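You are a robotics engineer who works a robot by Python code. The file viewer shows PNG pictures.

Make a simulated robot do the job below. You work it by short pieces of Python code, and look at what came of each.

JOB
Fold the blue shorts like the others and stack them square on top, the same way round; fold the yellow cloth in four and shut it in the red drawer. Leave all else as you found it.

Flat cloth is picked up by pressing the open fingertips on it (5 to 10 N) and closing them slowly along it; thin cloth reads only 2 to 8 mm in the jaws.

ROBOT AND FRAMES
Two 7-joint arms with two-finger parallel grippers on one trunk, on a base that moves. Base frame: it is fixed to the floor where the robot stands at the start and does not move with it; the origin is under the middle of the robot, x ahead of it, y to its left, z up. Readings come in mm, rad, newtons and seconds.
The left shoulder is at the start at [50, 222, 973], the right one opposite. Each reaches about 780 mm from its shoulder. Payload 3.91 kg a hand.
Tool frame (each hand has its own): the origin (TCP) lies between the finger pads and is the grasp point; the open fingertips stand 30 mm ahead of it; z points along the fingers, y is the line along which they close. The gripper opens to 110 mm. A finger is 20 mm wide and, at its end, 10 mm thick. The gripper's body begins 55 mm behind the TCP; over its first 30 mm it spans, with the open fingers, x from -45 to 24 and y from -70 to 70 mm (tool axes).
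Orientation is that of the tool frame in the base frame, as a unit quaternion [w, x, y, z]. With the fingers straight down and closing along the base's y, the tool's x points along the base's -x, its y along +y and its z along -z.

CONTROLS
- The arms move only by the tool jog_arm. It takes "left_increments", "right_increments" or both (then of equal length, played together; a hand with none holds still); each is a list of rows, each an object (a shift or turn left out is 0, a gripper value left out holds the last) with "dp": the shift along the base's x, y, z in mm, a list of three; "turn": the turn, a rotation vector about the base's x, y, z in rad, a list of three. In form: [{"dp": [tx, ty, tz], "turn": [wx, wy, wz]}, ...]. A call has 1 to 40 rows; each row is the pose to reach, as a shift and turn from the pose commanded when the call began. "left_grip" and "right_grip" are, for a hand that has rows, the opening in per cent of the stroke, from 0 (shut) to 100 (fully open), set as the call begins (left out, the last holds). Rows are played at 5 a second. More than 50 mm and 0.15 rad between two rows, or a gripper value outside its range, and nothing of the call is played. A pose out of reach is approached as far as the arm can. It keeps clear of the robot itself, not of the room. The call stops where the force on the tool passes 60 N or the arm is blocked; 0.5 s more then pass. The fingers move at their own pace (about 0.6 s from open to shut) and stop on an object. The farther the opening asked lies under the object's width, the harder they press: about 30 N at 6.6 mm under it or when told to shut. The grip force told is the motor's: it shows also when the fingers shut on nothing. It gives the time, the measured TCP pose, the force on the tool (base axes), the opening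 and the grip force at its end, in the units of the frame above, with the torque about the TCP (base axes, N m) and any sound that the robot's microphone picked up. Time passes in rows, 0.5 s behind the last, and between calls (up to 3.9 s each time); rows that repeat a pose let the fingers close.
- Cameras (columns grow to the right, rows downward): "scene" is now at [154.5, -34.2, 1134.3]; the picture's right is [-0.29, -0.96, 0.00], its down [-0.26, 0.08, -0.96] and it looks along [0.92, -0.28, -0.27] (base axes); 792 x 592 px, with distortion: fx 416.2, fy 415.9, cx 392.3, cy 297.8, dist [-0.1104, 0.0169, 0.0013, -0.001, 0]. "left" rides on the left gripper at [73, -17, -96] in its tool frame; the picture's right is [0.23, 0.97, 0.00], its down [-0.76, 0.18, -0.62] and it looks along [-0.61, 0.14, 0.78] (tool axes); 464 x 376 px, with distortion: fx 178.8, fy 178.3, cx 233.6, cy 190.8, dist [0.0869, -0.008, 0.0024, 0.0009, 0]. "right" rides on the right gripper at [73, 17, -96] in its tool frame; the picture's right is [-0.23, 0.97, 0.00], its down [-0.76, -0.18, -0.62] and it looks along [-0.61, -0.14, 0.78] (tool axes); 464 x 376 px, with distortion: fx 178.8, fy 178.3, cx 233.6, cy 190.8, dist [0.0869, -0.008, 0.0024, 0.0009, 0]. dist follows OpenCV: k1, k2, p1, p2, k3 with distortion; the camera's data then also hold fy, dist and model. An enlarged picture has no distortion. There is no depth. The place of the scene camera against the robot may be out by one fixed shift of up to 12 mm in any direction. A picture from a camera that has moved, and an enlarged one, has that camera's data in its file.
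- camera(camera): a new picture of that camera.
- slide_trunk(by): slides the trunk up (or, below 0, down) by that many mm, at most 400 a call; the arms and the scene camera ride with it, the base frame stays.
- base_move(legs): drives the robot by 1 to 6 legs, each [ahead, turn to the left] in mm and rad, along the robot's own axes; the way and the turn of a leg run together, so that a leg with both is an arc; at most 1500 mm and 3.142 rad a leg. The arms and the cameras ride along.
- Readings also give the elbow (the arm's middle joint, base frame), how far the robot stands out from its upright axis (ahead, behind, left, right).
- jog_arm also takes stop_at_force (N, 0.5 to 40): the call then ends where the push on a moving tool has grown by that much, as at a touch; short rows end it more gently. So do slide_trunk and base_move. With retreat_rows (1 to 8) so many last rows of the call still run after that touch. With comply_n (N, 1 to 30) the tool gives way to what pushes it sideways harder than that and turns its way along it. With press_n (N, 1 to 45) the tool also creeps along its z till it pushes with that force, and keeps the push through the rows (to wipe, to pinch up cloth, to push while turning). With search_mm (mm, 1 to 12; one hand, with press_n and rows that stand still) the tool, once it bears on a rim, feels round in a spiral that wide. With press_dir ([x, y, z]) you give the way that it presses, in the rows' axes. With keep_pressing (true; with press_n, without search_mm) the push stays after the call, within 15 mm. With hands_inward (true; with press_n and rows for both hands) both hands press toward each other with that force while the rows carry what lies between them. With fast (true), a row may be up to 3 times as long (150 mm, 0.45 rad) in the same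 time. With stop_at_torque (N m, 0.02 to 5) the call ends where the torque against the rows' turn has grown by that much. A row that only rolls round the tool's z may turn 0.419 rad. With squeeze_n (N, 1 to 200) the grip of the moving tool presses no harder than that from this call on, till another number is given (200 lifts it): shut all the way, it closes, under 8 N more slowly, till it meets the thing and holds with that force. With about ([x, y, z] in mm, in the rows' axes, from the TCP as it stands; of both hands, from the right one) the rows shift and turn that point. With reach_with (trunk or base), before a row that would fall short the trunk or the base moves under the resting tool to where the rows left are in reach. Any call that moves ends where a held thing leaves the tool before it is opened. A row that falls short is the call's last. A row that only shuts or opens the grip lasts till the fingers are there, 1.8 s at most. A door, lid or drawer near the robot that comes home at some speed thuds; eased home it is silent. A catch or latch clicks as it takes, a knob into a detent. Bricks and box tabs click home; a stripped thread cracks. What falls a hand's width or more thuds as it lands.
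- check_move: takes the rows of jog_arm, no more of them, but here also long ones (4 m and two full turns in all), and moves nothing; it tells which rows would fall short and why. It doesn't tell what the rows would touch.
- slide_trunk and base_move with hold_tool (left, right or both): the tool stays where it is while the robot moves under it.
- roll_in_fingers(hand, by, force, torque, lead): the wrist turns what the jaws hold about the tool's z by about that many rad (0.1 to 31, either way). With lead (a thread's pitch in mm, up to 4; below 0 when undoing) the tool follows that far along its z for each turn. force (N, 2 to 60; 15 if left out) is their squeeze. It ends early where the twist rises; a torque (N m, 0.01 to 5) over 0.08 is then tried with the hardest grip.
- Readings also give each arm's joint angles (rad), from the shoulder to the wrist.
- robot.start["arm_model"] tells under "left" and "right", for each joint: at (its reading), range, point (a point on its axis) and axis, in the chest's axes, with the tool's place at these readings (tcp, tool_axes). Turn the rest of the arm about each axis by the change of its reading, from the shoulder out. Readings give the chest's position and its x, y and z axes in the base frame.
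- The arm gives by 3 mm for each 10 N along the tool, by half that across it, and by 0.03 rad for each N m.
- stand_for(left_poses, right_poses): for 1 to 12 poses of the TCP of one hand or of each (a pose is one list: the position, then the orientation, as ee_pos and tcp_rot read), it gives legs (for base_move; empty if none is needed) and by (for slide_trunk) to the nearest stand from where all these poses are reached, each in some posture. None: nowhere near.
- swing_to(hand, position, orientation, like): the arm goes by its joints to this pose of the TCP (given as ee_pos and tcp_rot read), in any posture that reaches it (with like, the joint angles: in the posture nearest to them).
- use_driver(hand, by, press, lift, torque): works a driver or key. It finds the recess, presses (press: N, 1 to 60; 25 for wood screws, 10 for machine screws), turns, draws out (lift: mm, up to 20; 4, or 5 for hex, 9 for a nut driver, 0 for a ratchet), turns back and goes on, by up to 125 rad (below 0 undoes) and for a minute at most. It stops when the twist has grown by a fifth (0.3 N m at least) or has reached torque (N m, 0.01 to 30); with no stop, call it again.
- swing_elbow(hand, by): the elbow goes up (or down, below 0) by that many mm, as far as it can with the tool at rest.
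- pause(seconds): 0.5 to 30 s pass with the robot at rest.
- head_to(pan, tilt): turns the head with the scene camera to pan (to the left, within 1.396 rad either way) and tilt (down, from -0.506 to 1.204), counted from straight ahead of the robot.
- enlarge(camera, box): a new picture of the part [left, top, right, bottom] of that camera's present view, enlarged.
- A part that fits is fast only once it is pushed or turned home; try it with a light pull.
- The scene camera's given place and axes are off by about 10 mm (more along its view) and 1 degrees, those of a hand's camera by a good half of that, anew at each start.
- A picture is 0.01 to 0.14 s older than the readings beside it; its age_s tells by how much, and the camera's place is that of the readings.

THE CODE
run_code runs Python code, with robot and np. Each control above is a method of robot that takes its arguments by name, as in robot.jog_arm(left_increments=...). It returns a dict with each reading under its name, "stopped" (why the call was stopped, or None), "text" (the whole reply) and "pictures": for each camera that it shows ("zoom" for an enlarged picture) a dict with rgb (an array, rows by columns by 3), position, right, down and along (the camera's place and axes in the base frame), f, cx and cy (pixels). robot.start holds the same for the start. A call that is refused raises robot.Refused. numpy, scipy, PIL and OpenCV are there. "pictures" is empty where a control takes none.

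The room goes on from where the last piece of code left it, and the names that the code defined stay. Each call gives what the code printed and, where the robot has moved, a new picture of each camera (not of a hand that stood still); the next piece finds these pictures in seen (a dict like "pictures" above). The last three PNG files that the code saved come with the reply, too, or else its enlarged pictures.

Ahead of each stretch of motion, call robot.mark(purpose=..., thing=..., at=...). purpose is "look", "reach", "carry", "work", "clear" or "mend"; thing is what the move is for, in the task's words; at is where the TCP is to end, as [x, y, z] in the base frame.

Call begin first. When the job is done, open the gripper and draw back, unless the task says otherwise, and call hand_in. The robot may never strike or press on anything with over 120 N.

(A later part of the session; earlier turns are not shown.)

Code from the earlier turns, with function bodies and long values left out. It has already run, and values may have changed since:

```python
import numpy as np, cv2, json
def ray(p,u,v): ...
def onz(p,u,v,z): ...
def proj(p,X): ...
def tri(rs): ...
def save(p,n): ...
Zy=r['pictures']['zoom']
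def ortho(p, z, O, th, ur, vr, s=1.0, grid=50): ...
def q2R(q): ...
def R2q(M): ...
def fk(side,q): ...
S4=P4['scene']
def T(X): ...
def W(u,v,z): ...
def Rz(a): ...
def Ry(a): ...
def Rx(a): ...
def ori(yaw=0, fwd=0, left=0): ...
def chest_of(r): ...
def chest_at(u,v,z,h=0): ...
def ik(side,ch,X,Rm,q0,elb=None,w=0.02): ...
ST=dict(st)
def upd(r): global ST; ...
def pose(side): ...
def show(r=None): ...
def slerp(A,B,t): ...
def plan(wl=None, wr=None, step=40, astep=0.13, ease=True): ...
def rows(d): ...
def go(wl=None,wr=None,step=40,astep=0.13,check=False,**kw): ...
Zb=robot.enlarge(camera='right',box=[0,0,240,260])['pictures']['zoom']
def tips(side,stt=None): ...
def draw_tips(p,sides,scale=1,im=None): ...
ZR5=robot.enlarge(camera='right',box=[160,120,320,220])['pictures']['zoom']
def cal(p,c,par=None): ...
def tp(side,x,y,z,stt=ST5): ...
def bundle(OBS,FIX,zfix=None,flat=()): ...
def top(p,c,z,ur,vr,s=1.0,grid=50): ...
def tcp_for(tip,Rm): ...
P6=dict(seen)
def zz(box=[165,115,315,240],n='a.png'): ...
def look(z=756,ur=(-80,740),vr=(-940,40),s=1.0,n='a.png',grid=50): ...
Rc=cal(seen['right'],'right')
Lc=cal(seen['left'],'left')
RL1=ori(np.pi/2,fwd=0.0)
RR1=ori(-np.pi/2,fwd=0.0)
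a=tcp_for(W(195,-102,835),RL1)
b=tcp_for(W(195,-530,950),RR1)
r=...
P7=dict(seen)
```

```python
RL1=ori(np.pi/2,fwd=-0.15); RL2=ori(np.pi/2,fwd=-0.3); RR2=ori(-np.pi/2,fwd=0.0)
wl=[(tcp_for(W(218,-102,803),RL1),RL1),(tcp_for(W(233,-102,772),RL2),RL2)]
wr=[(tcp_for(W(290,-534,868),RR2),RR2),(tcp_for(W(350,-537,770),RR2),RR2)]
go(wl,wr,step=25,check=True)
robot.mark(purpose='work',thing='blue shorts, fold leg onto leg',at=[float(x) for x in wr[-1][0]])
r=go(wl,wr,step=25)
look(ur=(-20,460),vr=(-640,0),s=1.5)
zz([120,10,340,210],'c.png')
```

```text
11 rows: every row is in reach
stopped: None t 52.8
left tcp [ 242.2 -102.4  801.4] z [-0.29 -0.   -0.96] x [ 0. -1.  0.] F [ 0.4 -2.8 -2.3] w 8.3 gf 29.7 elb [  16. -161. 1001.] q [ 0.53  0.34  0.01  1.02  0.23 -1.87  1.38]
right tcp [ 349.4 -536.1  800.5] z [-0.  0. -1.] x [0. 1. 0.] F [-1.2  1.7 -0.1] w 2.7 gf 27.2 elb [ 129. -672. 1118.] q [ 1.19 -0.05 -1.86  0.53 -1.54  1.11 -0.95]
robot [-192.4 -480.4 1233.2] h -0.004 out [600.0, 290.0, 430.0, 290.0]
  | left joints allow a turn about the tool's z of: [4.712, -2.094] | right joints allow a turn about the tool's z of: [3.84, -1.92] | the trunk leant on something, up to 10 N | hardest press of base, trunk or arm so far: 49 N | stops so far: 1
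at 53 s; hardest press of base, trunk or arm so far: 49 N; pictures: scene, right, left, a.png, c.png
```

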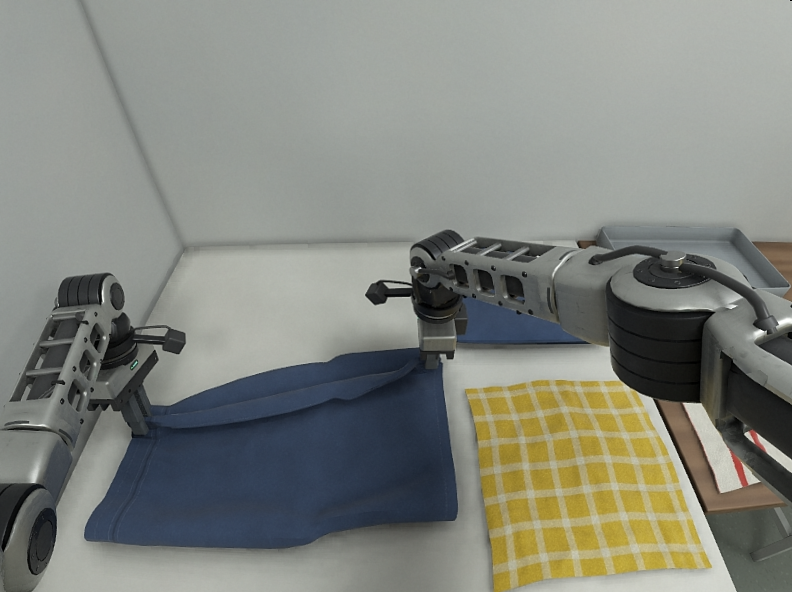

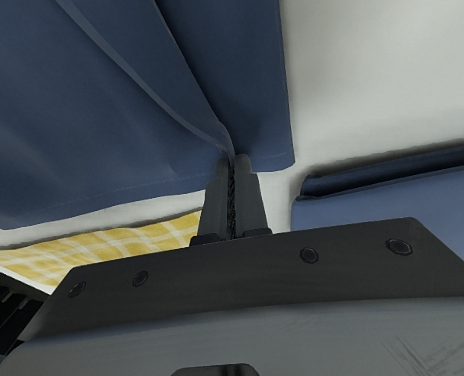

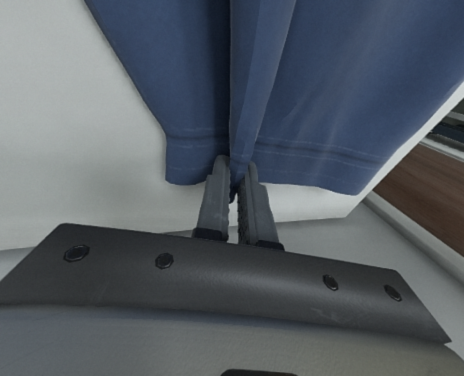

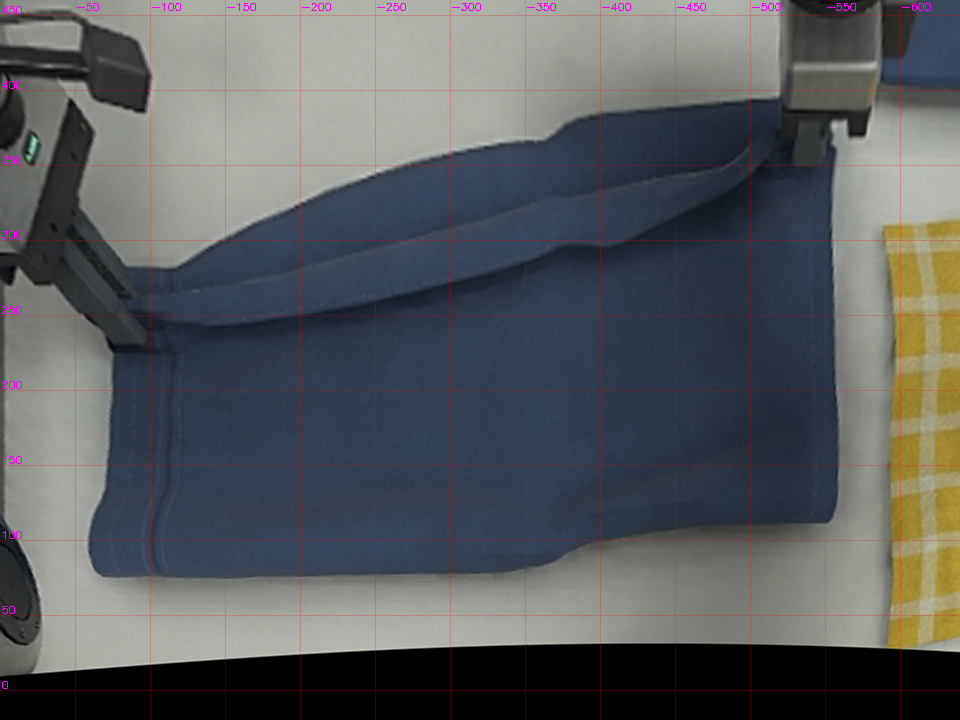

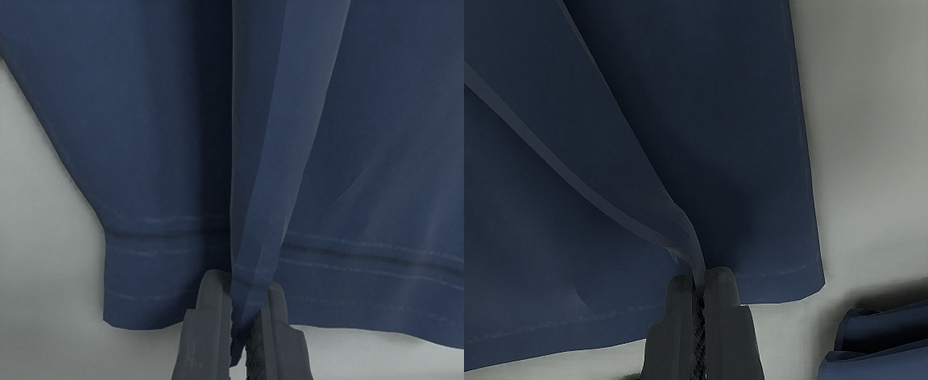

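```python
robot.mark(purpose='mend',thing='back off the drawer handle',at=[float(x) for x in ST['right_ee_pos']])
r=robot.base_move(legs=[[-16,0.0]],hold_tool='left'); show(r)
RRa=ori(-np.pi/2,fwd=0.1)
wr=[(tcp_for(W(351,-537,769),RRa),RRa)]
go(None,wr,check=True)
robot.mark(purpose='work',thing='blue shorts, fold leg onto leg',at=[float(x) for x in wr[-1][0]])
r=go(None,wr)
RLa=ori(np.pi/2,fwd=-0.15);RLb=ori(np.pi/2,fwd=0.0);RRa=ori(-np.pi/2,fwd=0.25);RRb=ori(-np.pi/2,fwd=0.42)
wl=[(tcp_for(W(258,-102,772),RLa),RLa),(tcp_for(W(300,-102,778),RLb),RLb)]
wr=[(tcp_for(W(376,-537,774),RRa),RRa),(tcp_for(W(418,-535,786),RRb),RRb)]
go(wl,wr,step=12,check=True)
```

```text
stopped: None t 54.0
left tcp [ 242.  -101.9  801.6] z [-0.29 -0.   -0.96] x [ 0.01 -1.   -0.  ] F [-0.6 -2.3 -1.4] w 8.3 gf 30.5 elb [  18. -164. 1013.] q [ 0.61  0.33 -0.    0.9   0.22 -1.82  1.37]
right tcp [ 334.2 -537.5  800.6] z [ 0.  0. -1.] x [0. 1. 0.] F [ 0.   1.8 -0.5] w 2.7 gf 27.1 elb [ 113. -672. 1118.] q [ 1.19 -0.05 -1.86  0.53 -1.54  1.11 -0.95]
robot [-212.8 -483.6 1233.2] h 0.001 out [600.0, 290.0, 430.0, 290.0]
  | the trunk leant on something, up to 9 N | hardest press of base, trunk or arm so far: 49 N | stops so far: 1
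1 rows: every row is in reach
stopped: None t 54.6
left tcp [ 242.8 -102.1  801.4] z [-0.29 -0.   -0.96] x [ 0.01 -1.   -0.  ] F [-1.2 -2.7 -1.6] w 8.3 gf 30.1 elb [  19. -164. 1013.] q [ 0.6   0.33 -0.    0.9   0.22 -1.83  1.37]
right tcp [ 348.4 -535.8  799.4] z [ 0.1  0.  -1. ] x [0. 1. 0.] F [-3.2  1.  -0.7] w 2.7 gf 26.7 elb [ 116. -678. 1120.] q [ 1.2  -0.03 -1.89  0.59 -1.6   1.02 -0.87]
robot [-206.8 -483.9 1233.2] h -0.001 out [610.0, 290.0, 430.0, 290.0]
  | right joints allow a turn about the tool's z of: [3.84, -2.094] | hardest press of base, trunk or arm so far: 49 N | stops so far: 1
6 rows: every row is in reach
at 55 s; hardest press of base, trunk or arm so far: 49 N; pictures: scene, right
```

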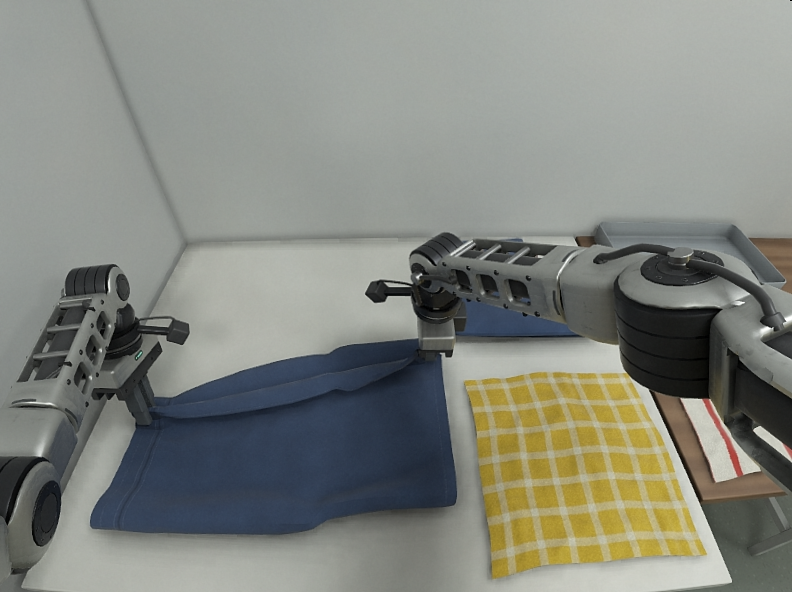

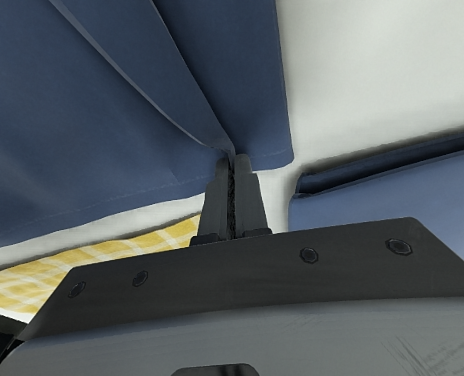

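```python
d=plan(wl,wr,step=10)
for s in d: d[s]=[pose(s)]*2+d[s]
robot.mark(purpose='clear',thing='blue shorts, let go and unroll the edge',at=[float(x) for x in wr[-1][0]])
r=robot.jog_arm(**rows(d),left_grip=30,right_grip=30); show(r)
look(ur=(-20,460),vr=(-640,0),s=1.5)
zz([120,10,340,210],'c.png')
```

```text
stopped: None t 57.7
left tcp [ 299.  -101.8  807.2] z [-0.  0. -1.] x [-0. -1. -0.] F [ 1.4 -1.4 -1.7] w 33.4 gf 0.0 elb [  18. -167. 1012.] q [ 0.6   0.32  0.04  0.95  0.24 -1.59  1.36]
right tcp [ 406.1 -536.4  812.6] z [ 0.41 -0.   -0.91] x [ 0.  1. -0.] F [-1.4 -0.2  0.6] w 32.6 gf 0.0 elb [ 117. -677. 1124.] q [ 1.22 -0.04 -1.99  0.59 -1.82  0.76 -0.67]
robot [-206.9 -484.  1233.2] h -0.001 out [650.0, 290.0, 430.0, 290.0]
  | left joints allow a turn about the tool's z of: [4.712, -2.094] | right joints allow a turn about the tool's z of: [3.665, -2.269] | hardest press of base, trunk or arm so far: 49 N | stops so far: 1
at 58 s; hardest press of base, trunk or arm so far: 49 N; pictures: scene, right, left, a.png, c.png
```

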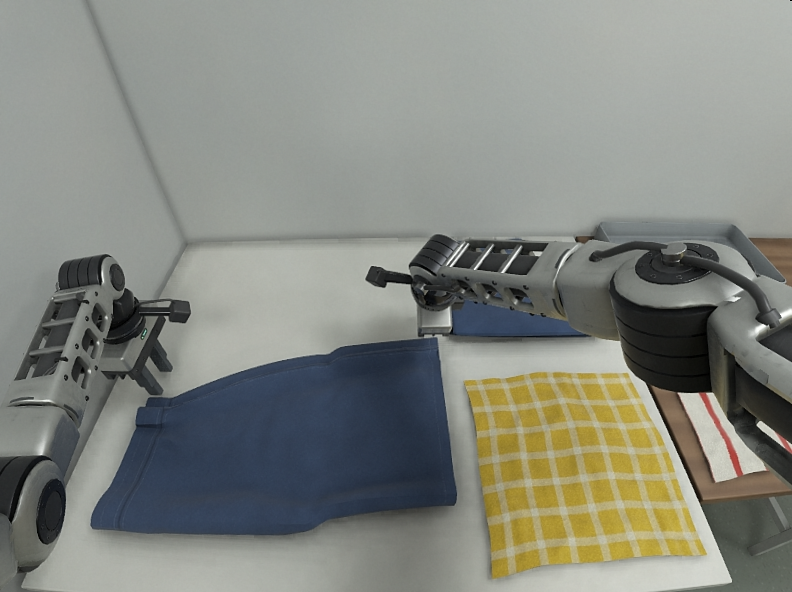

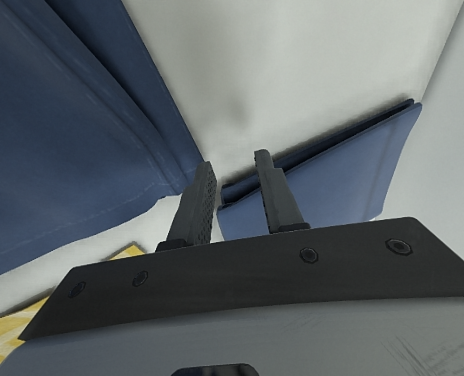

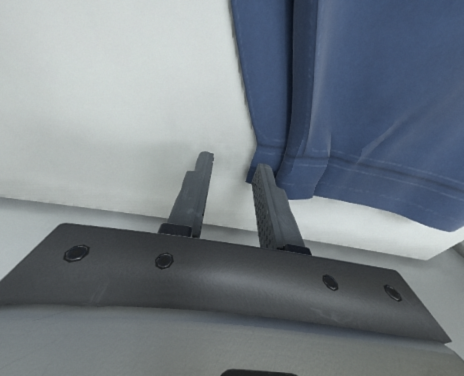

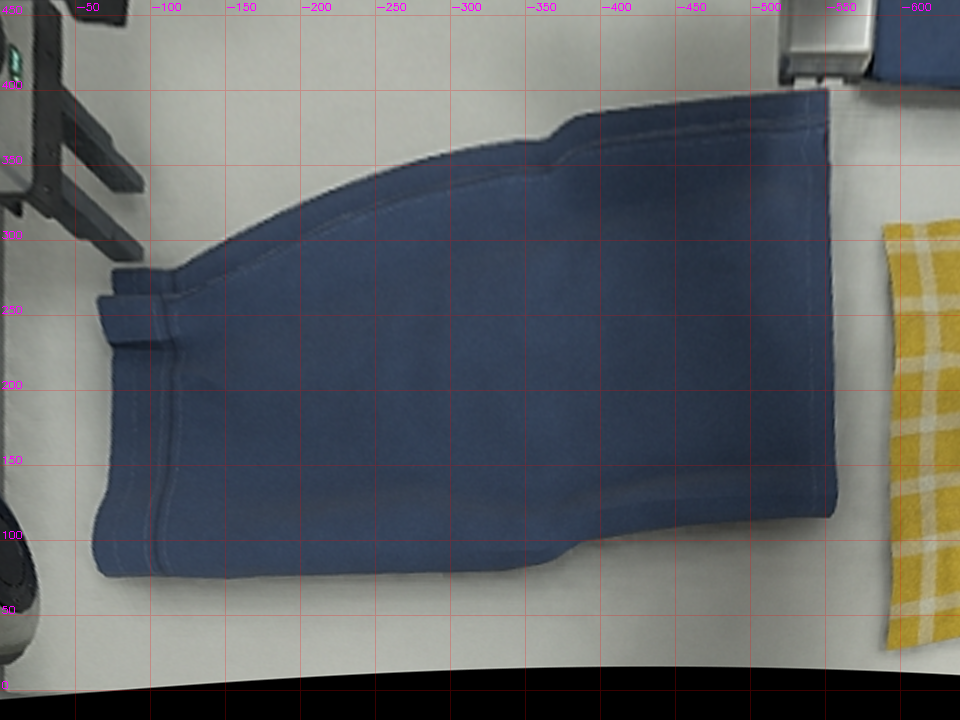

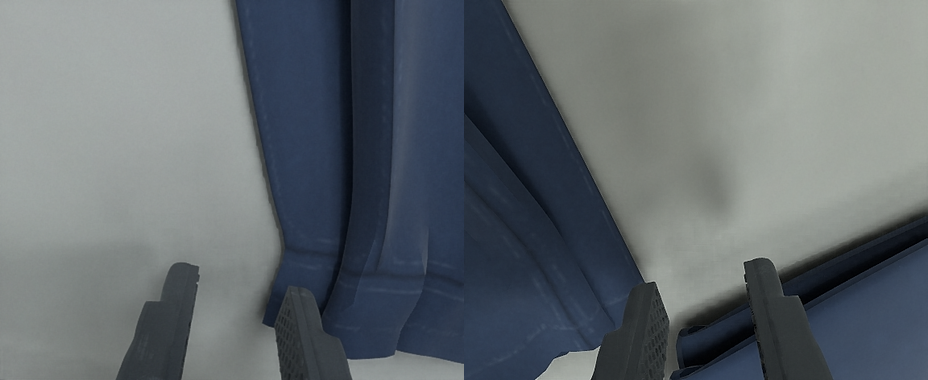

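```python
P8=dict(seen)
save(robot.enlarge(camera='scene',box=[110,370,230,460])['pictures']['zoom'],'a.png')
save(robot.enlarge(camera='scene',box=[300,320,460,440])['pictures']['zoom'],'b.png')
a=robot.enlarge(camera='left',box=[230,100,360,220])['pictures']['zoom'];b=robot.enlarge(camera='right',box=[0,20,240,260])['pictures']['zoom']
save(cv2.resize(np.hstack([a['rgb'],b['rgb']]),None,fx=1.5,fy=1.5,interpolation=cv2.INTER_CUBIC),'c.png')
```

```text
at 58 s; hardest press of base, trunk or arm so far: 49 N; pictures: a.png, b.png, c.png
```

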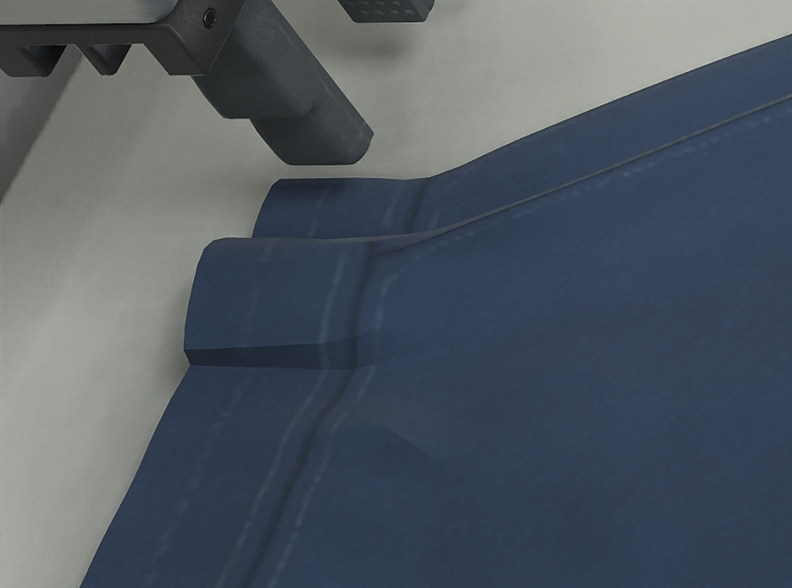

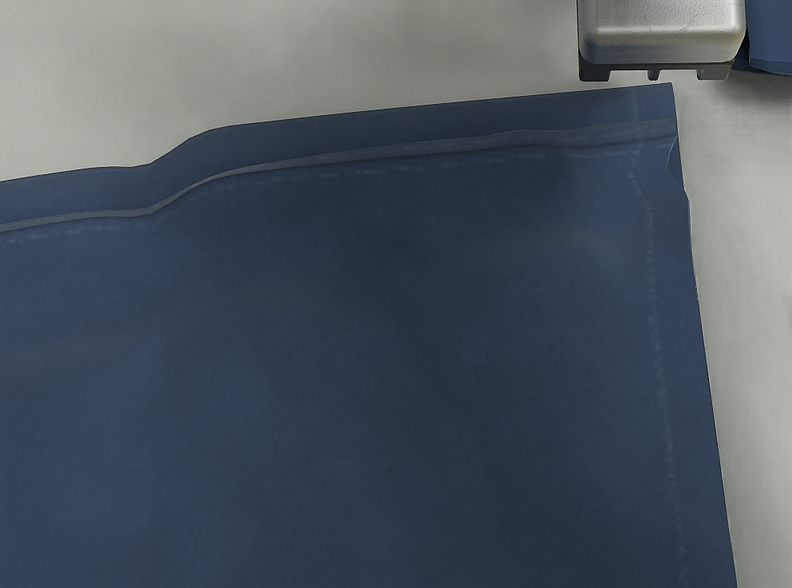

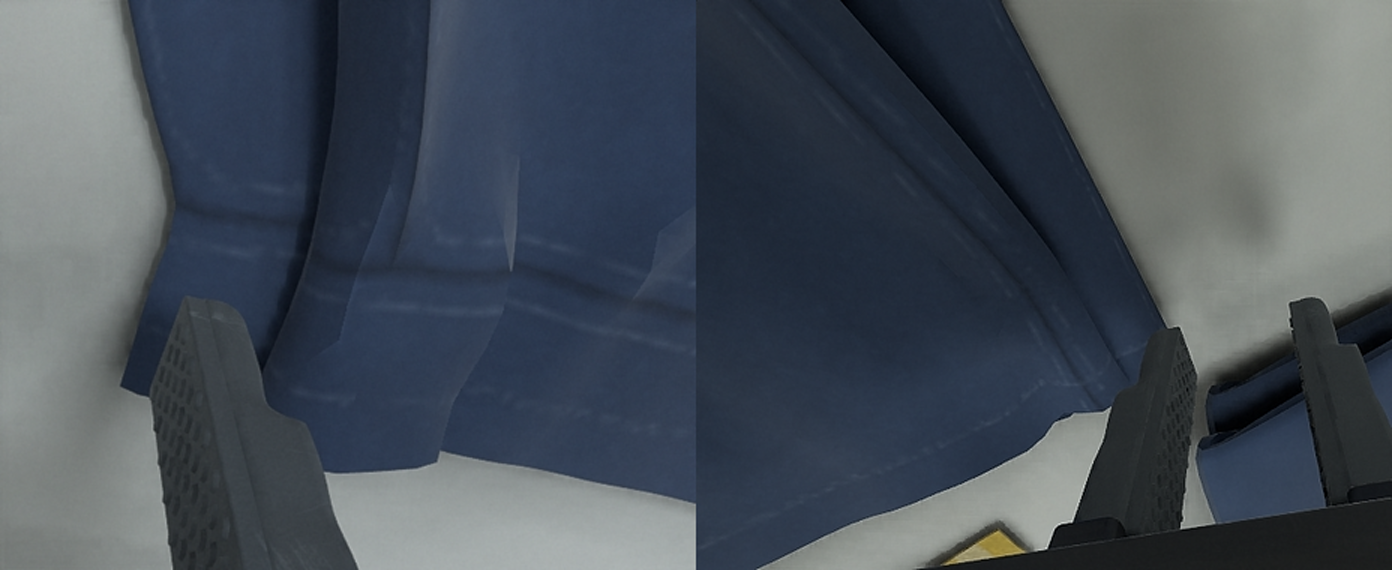

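```python
Za=robot.enlarge(camera='scene',box=[110,370,230,460])['pictures']['zoom']
Zc=robot.enlarge(camera='scene',box=[300,320,460,440])['pictures']['zoom']
def t2(*l):
    X,e=tri([ray(cal(p,c),u,v) for c,p,u,v in l]); return T(X).round(1),np.round(e,1)
print('top seam at band',t2(('scene',Za,372,256),('left',a,392/1.5,271/1.5)))
print('low seam at band',t2(('scene',Za,428,178),('left',a,176/1.5,208/1.5)))
print('pleat',t2(('scene',Za,185,349),('left',a,438/1.5,462/1.5)))
print('top seam at hem stitch',t2(('scene',Zc,636,147),('right',b,1068/1.5-464,384/1.5)))
print('low edge at hem stitch',t2(('scene',Zc,634,86),('right',b,1148/1.5-464,343/1.5)))
save(top(P8['right'],'right',762,(280,420),(-580,-360),4,10),'a.png')
save(top(P8['left'],'left',762,(180,340),(-220,-40),4,10),'b.png')
```

```text
top seam at band (array([ 248.1, -120.6,  772.3]), array([0.4, 0.4]))
low seam at band (array([ 281.7, -114.9,  753.4]), array([0.1, 0.1]))
pleat (array([221.9, -85.9, 774.9]), array([0.2, 0.2]))
top seam at hem stitch (array([ 363.2, -536.9,  767.1]), array([0.1, 0.1]))
low edge at hem stitch (array([ 393. , -537.7,  763.1]), array([0.8, 0.8]))
at 58 s; hardest press of base, trunk or arm so far: 49 N; pictures: a.png, b.png
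```

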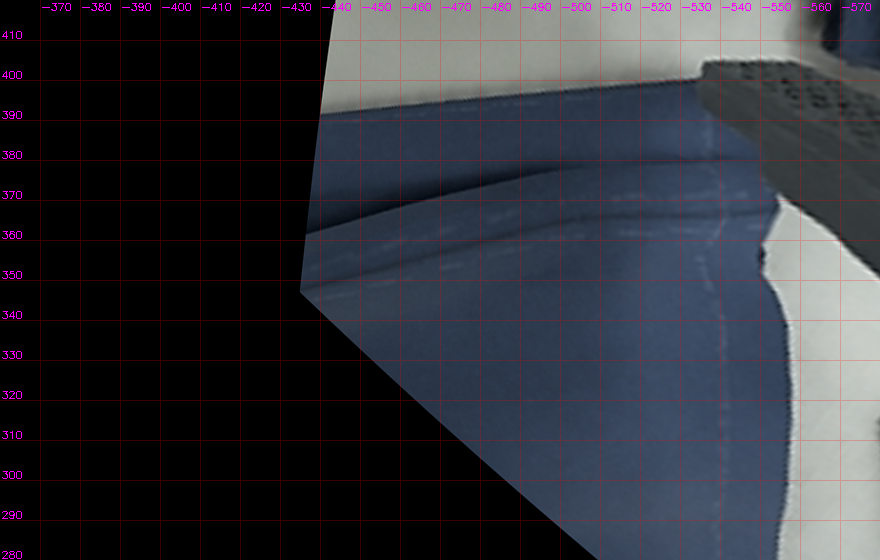

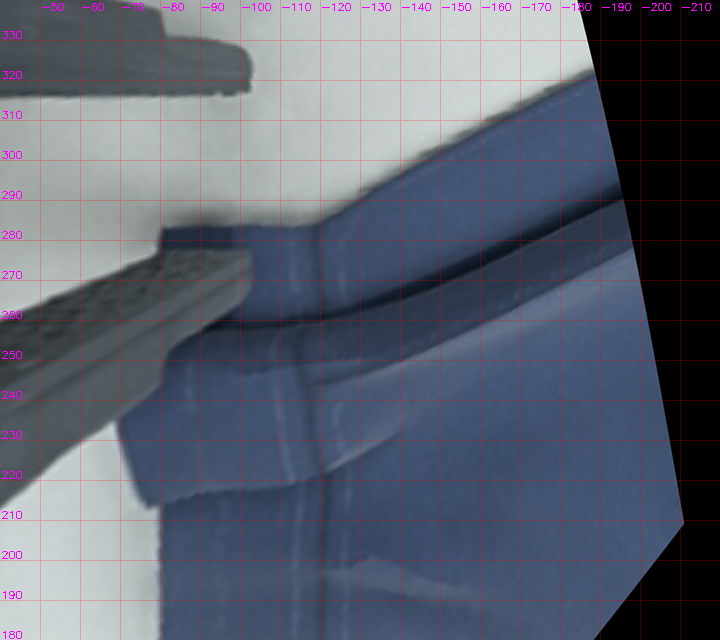

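```python
RL1=ori(np.pi/2,fwd=0.0); RR1=ori(-np.pi/2,fwd=0.3); RR2=ori(-np.pi/2,fwd=0.18)
wl=[(tcp_for(W(280,-103,796),RL1),RL1),(tcp_for(W(241,-105,796),RL1),RL1),(tcp_for(W(241,-105,762),RL1),RL1)]
wr=[(tcp_for(W(392,-515,795),RR1),RR1),(tcp_for(W(360,-492,790),RR2),RR2),(tcp_for(W(360,-492,761.5),RR2),RR2)]
go(wl,wr,step=25,check=True)
robot.mark(purpose='mend',thing='blue shorts, top leg edge lies short',at=[float(x) for x in wr[-1][0]])
r=go(wl,wr,step=[30,30,17],left_grip=44,right_grip=40)
zz([150,90,320,230],'c.png')
```

```text
6 rows: every row is in reach
stopped: None t 59.4
left tcp [ 241.  -104.6  792.4] z [ 0.  0. -1.] x [-0. -1. -0.] F [ 0.9 -1.7 -1.9] w 48.3 gf 0.0 elb [ -42. -165.  976.] q [ 0.36  0.32  0.11  1.26  0.26 -1.66  1.38]
right tcp [ 354.5 -491.8  791.2] z [ 0.17  0.   -0.98] x [-0.  1.  0.] F [ 0.1 -1.5  1.9] w 43.7 gf 0.0 elb [  98. -622. 1107.] q [ 1.14 -0.22 -1.88  0.33 -1.63  0.96 -0.91]
robot [-206.9 -483.9 1233.2] h -0.001 out [610.0, 290.0, 420.0, 290.0]
  | left joints allow a turn about the tool's z of: [4.887, -2.269] | right joints allow a turn about the tool's z of: [3.84, -2.094] | hardest press of base, trunk or arm so far: 49 N | stops so far: 1
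at 59 s; hardest press of base, trunk or arm so far: 49 N; pictures: scene, right, left, c.png
```

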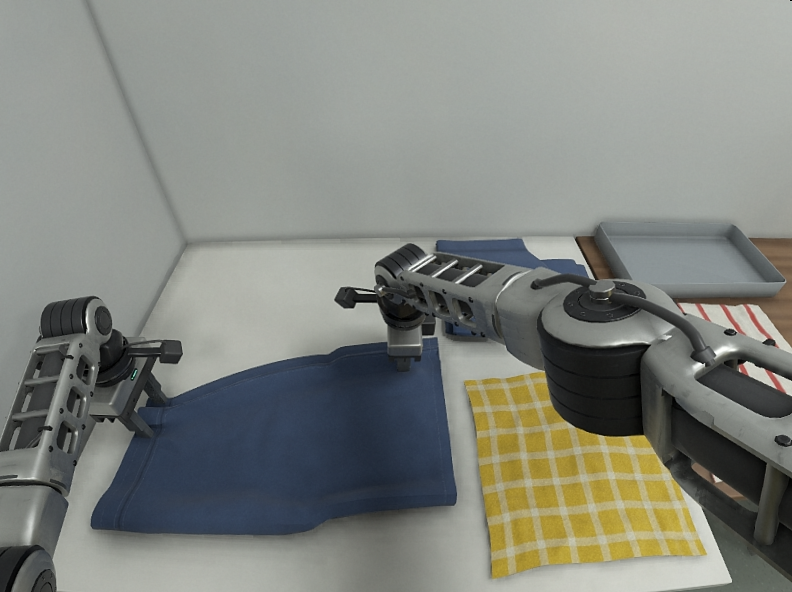

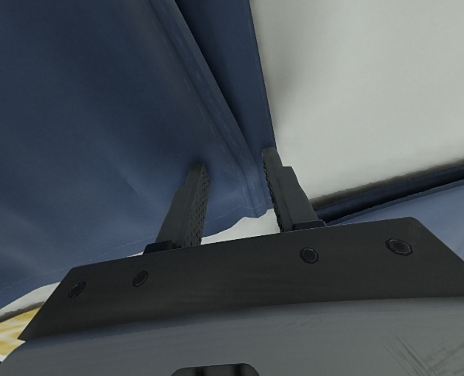

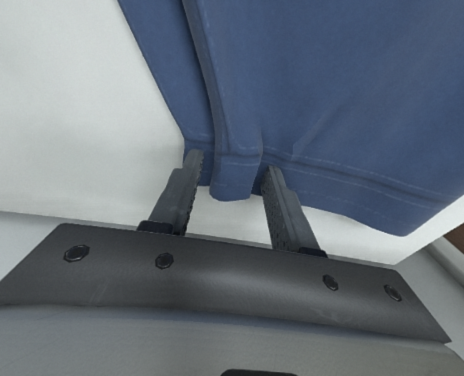

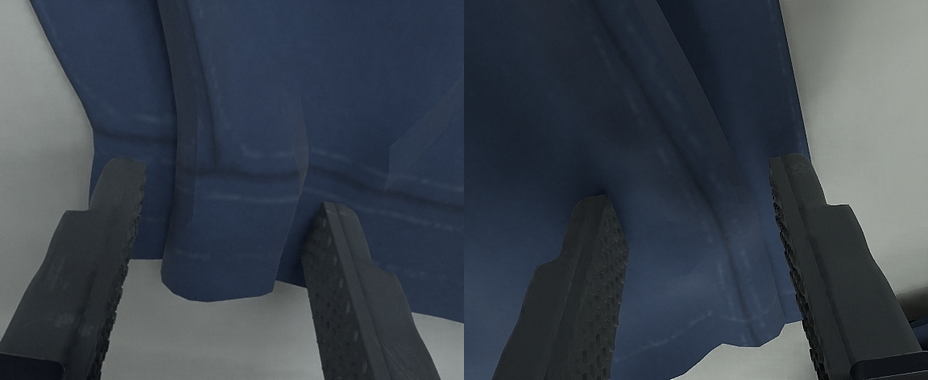

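```python
hold=[{'dp':[0,0,0]}]*6
r=robot.jog_arm(left_increments=hold,right_increments=hold,left_grip=0,right_grip=0,squeeze_n=25); show(r)
zz([150,90,320,230],'c.png')
look(ur=(-20,460),vr=(-640,0),s=1.5)
```

```text
stopped: None t 62.1
left tcp [ 241.2 -104.8  792.7] z [ 0.  0. -1.] x [-0. -1.  0.] F [ 1.  -1.8 -2. ] w 8.8 gf 21.7 elb [ -42. -165.  976.] q [ 0.36  0.32  0.11  1.26  0.26 -1.66  1.38]
right tcp [ 354.7 -491.8  791.4] z [ 0.17  0.   -0.98] x [-0.01  1.    0.  ] F [ 0.3 -1.4  2.1] w 2.1 gf 29.8 elb [  98. -622. 1107.] q [ 1.14 -0.22 -1.88  0.33 -1.64  0.96 -0.91]
robot [-206.9 -483.9 1233.2] h -0.001 out [610.0, 290.0, 420.0, 290.0]
  | left_mean force: [1.03, -1.71, -1.95] | right_mean force: [0.29, -1.58, 1.92] | left joints allow a turn about the tool's z of: [4.887, -2.269] | right joints allow a turn about the tool's z of: [3.84, -2.094] | hardest press of base, trunk or arm so far: 49 N | stops so far: 1
at 62 s; hardest press of base, trunk or arm so far: 49 N; pictures: scene, right, left, c.png, a.png
```

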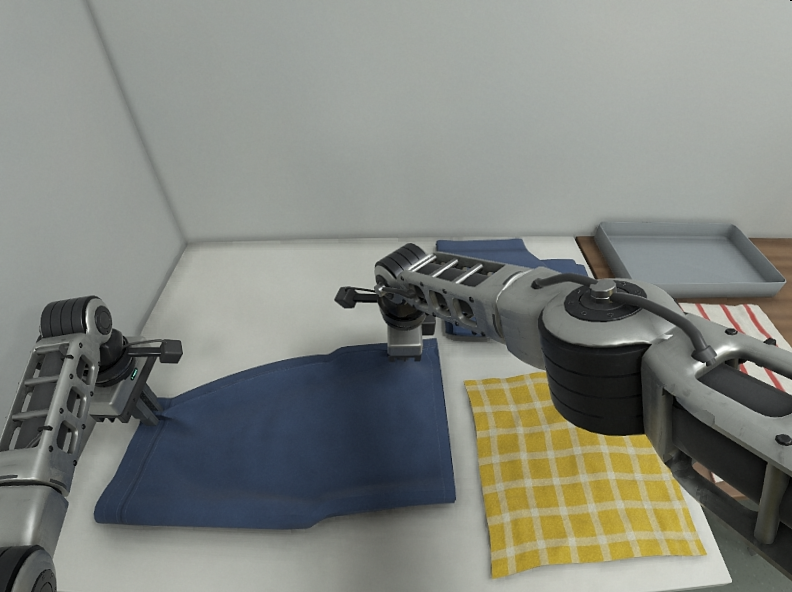

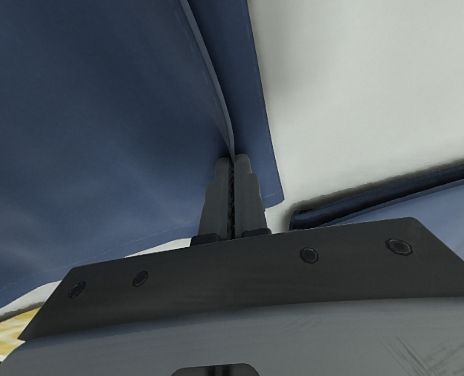

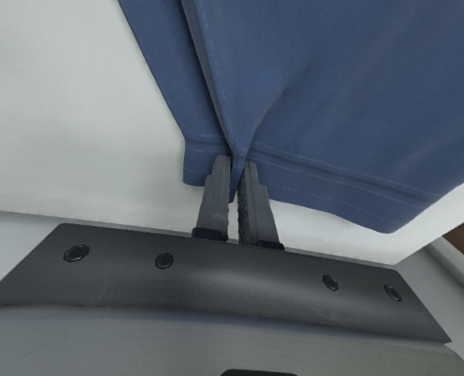

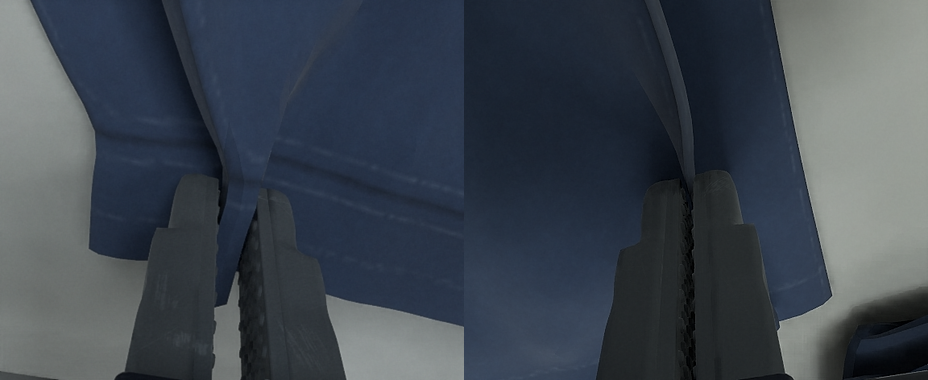

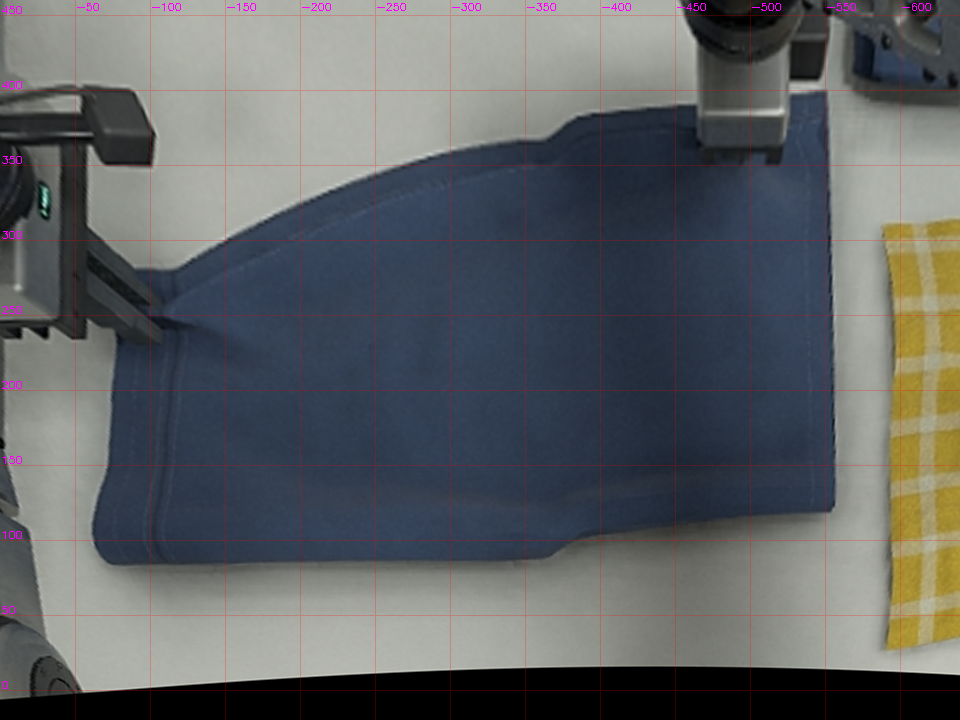

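```python
RR3=ori(-np.pi/2,fwd=0.3);RR4=ori(-np.pi/2,fwd=0.48)
wl=[(tcp_for(W(264,-104,766),RL1),RL1)]; wr=[(tcp_for(W(382,-493,767),RR3),RR3)]
go(wl,wr,check=True)
robot.mark(purpose='work',thing='blue shorts, draw the top leg level',at=[float(x) for x in wr[-1][0]])
r=go(wl,wr,step=8)
wl=[(tcp_for(W(288,-104,769),RL1),RL1),(tcp_for(W(312,-104,778),RL1),RL1)]
wr=[(tcp_for(W(402,-495,773),ori(-np.pi/2,fwd=0.4)),ori(-np.pi/2,fwd=0.4)),(tcp_for(W(424,-497,783),ori(-np.pi/2,fwd=0.52)),ori(-np.pi/2,fwd=0.52))]
go(wl,wr,check=True)
d=plan(wl,wr,step=12)
for s in d: d[s]=[pose(s)]*2+d[s]
robot.mark(purpose='clear',thing='blue shorts, let go',at=[float(x) for x in wr[-1][0]])
r=robot.jog_arm(**rows(d),left_grip=30,right_grip=30); show(r)
look(ur=(-20,460),vr=(-640,0),s=1.5)
```

```text
1 rows: every row is in reach
stopped: None t 63.2
left tcp [ 264.  -104.1  796.4] z [ 0. -0. -1.] x [-0. -1.  0.] F [-0.6 -3.3 -1.6] w 8.8 gf 22.0 elb [ -19. -167.  987.] q [ 0.45  0.32  0.09  1.15  0.25 -1.63  1.37]
right tcp [ 373.  -492.7  795.9] z [ 0.3   0.   -0.95] x [-0.  1.  0.] F [-3.1  0.3  0.4] w 2.1 gf 30.0 elb [ 104. -635. 1111.] q [ 1.16 -0.18 -1.95  0.44 -1.72  0.86 -0.77]
robot [-206.9 -483.9 1233.2] h -0.001 out [620.0, 290.0, 420.0, 290.0]
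  | left joints allow a turn about the tool's z of: [4.712, -2.269] | right joints allow a turn about the tool's z of: [3.665, -2.269] | hardest press of base, trunk or arm so far: 49 N | stops so far: 1
2 rows: every row is in reach
stopped: None t 65.5
left tcp [ 312.3 -104.4  807.1] z [ 0. -0. -1.] x [-0. -1.  0.] F [-0.3 -2.9 -1.1] w 32.8 gf 0.0 elb [  32. -172. 1022.] q [ 0.66  0.3   0.04  0.86  0.21 -1.55  1.35]
right tcp [ 409.3 -496.6  808. ] z [ 0.5  -0.   -0.87] x [ 0.  1. -0.] F [-1.9 -0.9 -0.8] w 33.1 gf 0.1 elb [ 105. -637. 1113.] q [ 1.18 -0.18 -2.05  0.45 -1.89  0.69 -0.56]
robot [-206.9 -483.9 1233.2] h -0.001 out [660.0, 290.0, 420.0, 290.0]
  | left joints allow a turn about the tool's z of: [4.538, -1.92] | right joints allow a turn about the tool's z of: [3.665, -2.443] | hardest press of base, trunk or arm so far: 49 N | stops so far: 1
at 65 s; hardest press of base, trunk or arm so far: 49 N; pictures: scene, right, left, a.png
```

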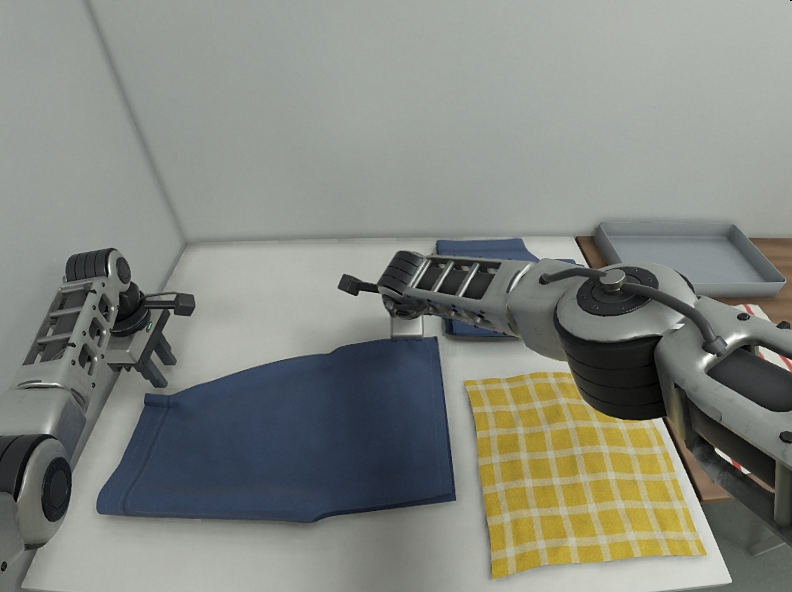

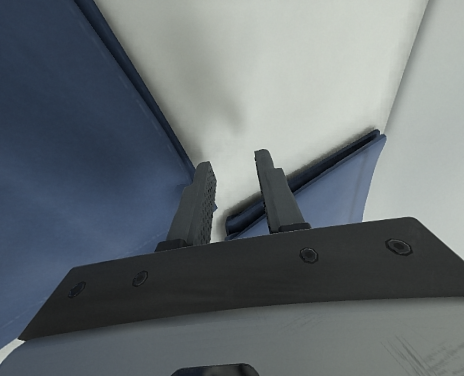

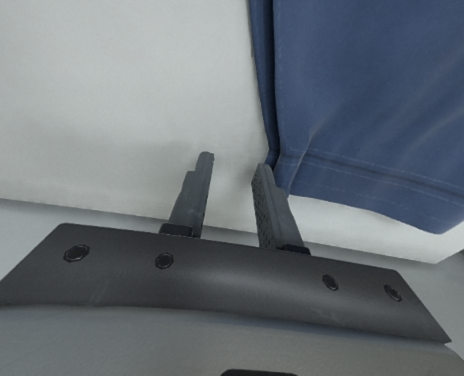

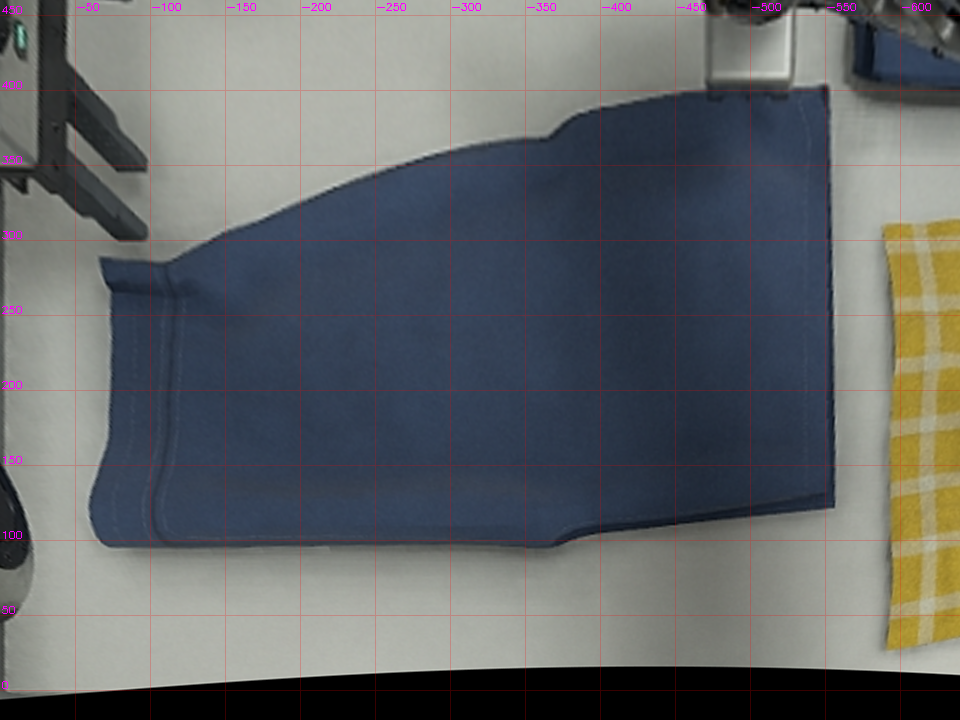

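```python
P9=dict(seen)
def shift(p,c,robot_uv):
    q=cal(p,c); q['position']=q['position']-(W(robot_uv[0],robot_uv[1],0)-W(0,0,0)); return q
A=shift(Zb,'right',(-394,-481.7)); B=shift(P6['right'],'right',(-307.1,-481.4)); C=shift(P7['right'],'right',(-192.4,-480.3))
for n,pa,pb,pc in [('cover lower inner',(165,170.5),(94,186),(106,137)),('cover lower outer',(182.5,200),(112,207),(128,160)),('cover upper outer',(146.5,228.5),(67,258),(96,186)),('cover upper inner',(121.5,195),(30,235),(75,168))]:
    X,e=tri([ray(A,*pa),ray(B,*pb),ray(C,*pc)]); print(n,T(X).round(0),np.round(e,1))
save(cv2.resize(P6['right']['rgb'][0:330,0:240],None,fx=3,fy=3,interpolation=cv2.INTER_CUBIC),'a.png')
save(cv2.resize(P7['right']['rgb'][0:330,0:240],None,fx=3,fy=3,interpolation=cv2.INTER_CUBIC),'b.png')
```

```text
cover lower inner [ 72. -88. 636.] [2.5 7.  9.4]
cover lower outer [  61. -156.  619.] [0.5 1.2 1.4]
cover upper outer [  43. -156.  733.] [0.9 0.5 1.4]
cover upper inner [ 42. -96. 735.] [6.  3.3 9.2]
at 65 s; hardest press of base, trunk or arm so far: 49 N; pictures: a.png, b.png
```

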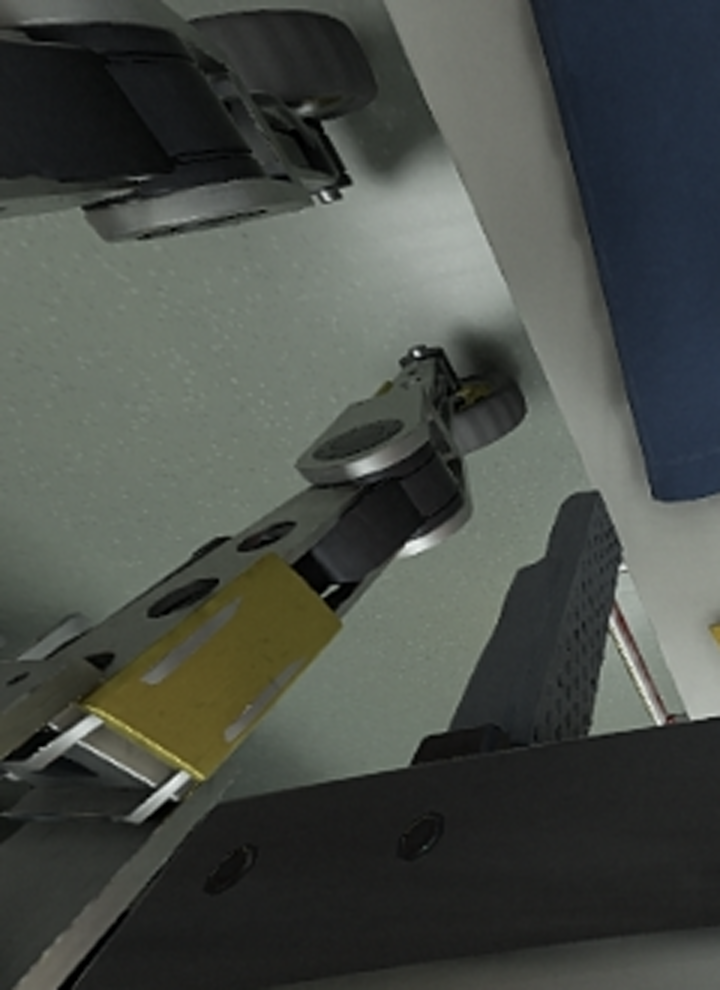

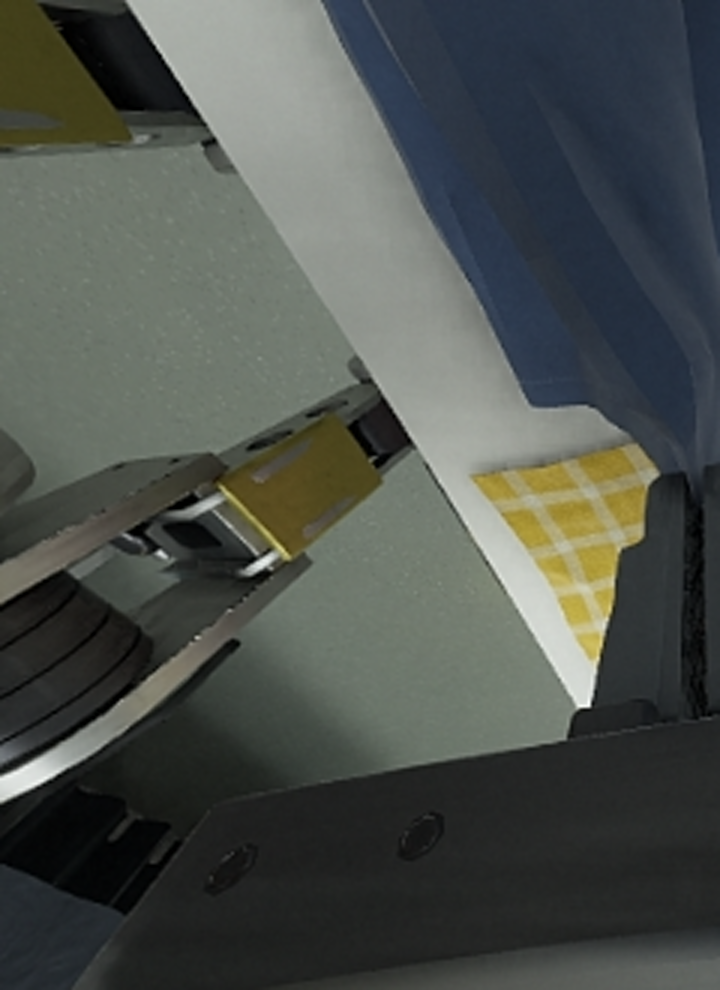

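```python
def Wr(x,y,z):
    rx,ry,h=ST['robot x, y, heading']; return np.array([rx,ry,0])+Rz(h)@np.array([x,y,0])+[0,0,z]
def chk(side,wps):
    return robot.check_move(**rows({side:wps}))['text']
Rp=ori(-np.pi/2,fwd=-0.3)
for y in (0,-60,-120,-180,-240):
    print(y,chk('right',[(Wr(330,y,760),Rp),(Wr(300,y,680),Rp),(Wr(20,y,680),Rp)])[:330])
```

```text
0 right hand would fall short: row 3 (row 3: the arm would meet the robot's body; short by 172.0 mm and 0.0 rad; no clear posture reaches the last pose from here; it does with the base -200.0 mm ahead and 0.0 to the left; with reach_with the robot looks for a place from which the rows are in reach)
-60 right hand would fall short: row 3 (row 3: the arm would meet the robot's body; short by 172.0 mm and 0.0 rad; no clear posture reaches the last pose from here; it does with the base -200.0 mm ahead and 0.0 to the left; with reach_with the robot looks for a place from which the rows are in reach)
-120 right hand would fall short: row 3 (row 3: the arm would meet the robot's body; short by 172.0 mm and 0.0 rad; no clear posture reaches the last pose from here; it does with the base -200.0 mm ahead and 0.0 to the left; with reach_with the robot looks for a place from which the rows are in reach)
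-180 right hand would fall short: row 3 (row 3: the arm would meet the robot's body; short by 171.0 mm and 0.0 rad; no clear posture reaches the last pose from here; it does with the base -200.0 mm ahead and 0.0 to the left; with reach_with the robot looks for a place from which the rows are in reach)
-240 right hand would fall short: row 3 (row 3: the arm would meet the robot's body; short by 37.0 mm and 0.0 rad; no clear posture reaches the last pose from here; it does with the base -100.0 mm ahead and 0.0 to the left; it does with the tool turned by [0.157, 0.192, -0.052] rad about the base axes; with reach_with the robot looks
at 65 s; hardest press of base, trunk or arm so far: 49 N; pictures: scene
```

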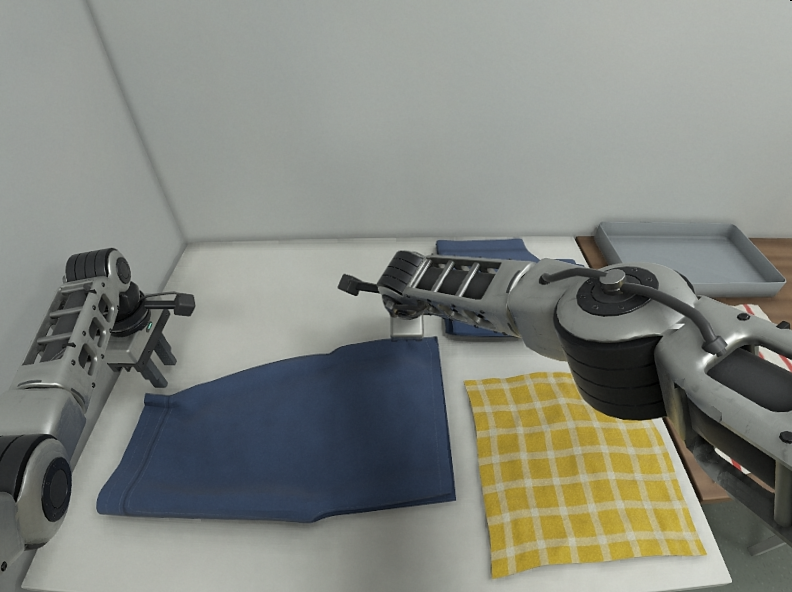

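```python
import re
def short(t):
    m=re.search(r'short by ([\d.]+) mm',t); return (float(m.group(1)) if m else 0.0), re.sub(r'; short by.*','',t)[-60:]
for z in (620,680,740,800,860,920,980):
    s_,w_=short(chk('right',[(Wr(330,-100,max(z,760)),Rp),(Wr(290,-100,z),Rp),(Wr(20,-100,z),Rp)])); print('front z',z,20+s_,w_)
Rs=ori(-np.pi,fwd=0,left=0.5)
for x in (120,60,0):
    s_,w_=short(chk('right',[(Wr(330,-300,760),Rp),(Wr(250,-380,720),Rs),(Wr(x,-380,680),Rs),(Wr(x,-60,680),Rs)])); print('side x',x,-60-s_,w_)
```

```text
front z 620 192.0 all short: row 3 (row 3: the arm would meet the robot's body
front z 680 192.0 all short: row 3 (row 3: the arm would meet the robot's body
front z 740 189.0 all short: row 3 (row 3: the arm would meet the robot's body
front z 800 137.0 all short: row 3 (row 3: the arm would meet the robot's body
front z 860 137.0 all short: row 3 (row 3: the arm would meet the robot's body
front z 920 137.0 all short: row 3 (row 3: the arm would meet the robot's body
front z 980 160.0 ort: row 3 (row 3: joint 4 at its end (1 is at the shoulder)
side x 120 -229.0 all short: row 4 (row 4: the arm would meet the robot's body
side x 60 -229.0 all short: row 4 (row 4: the arm would meet the robot's body
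side x 0 -229.0 all short: row 4 (row 4: the arm would meet the robot's body
at 65 s; hardest press of base, trunk or arm so far: 49 N; pictures: scene
```

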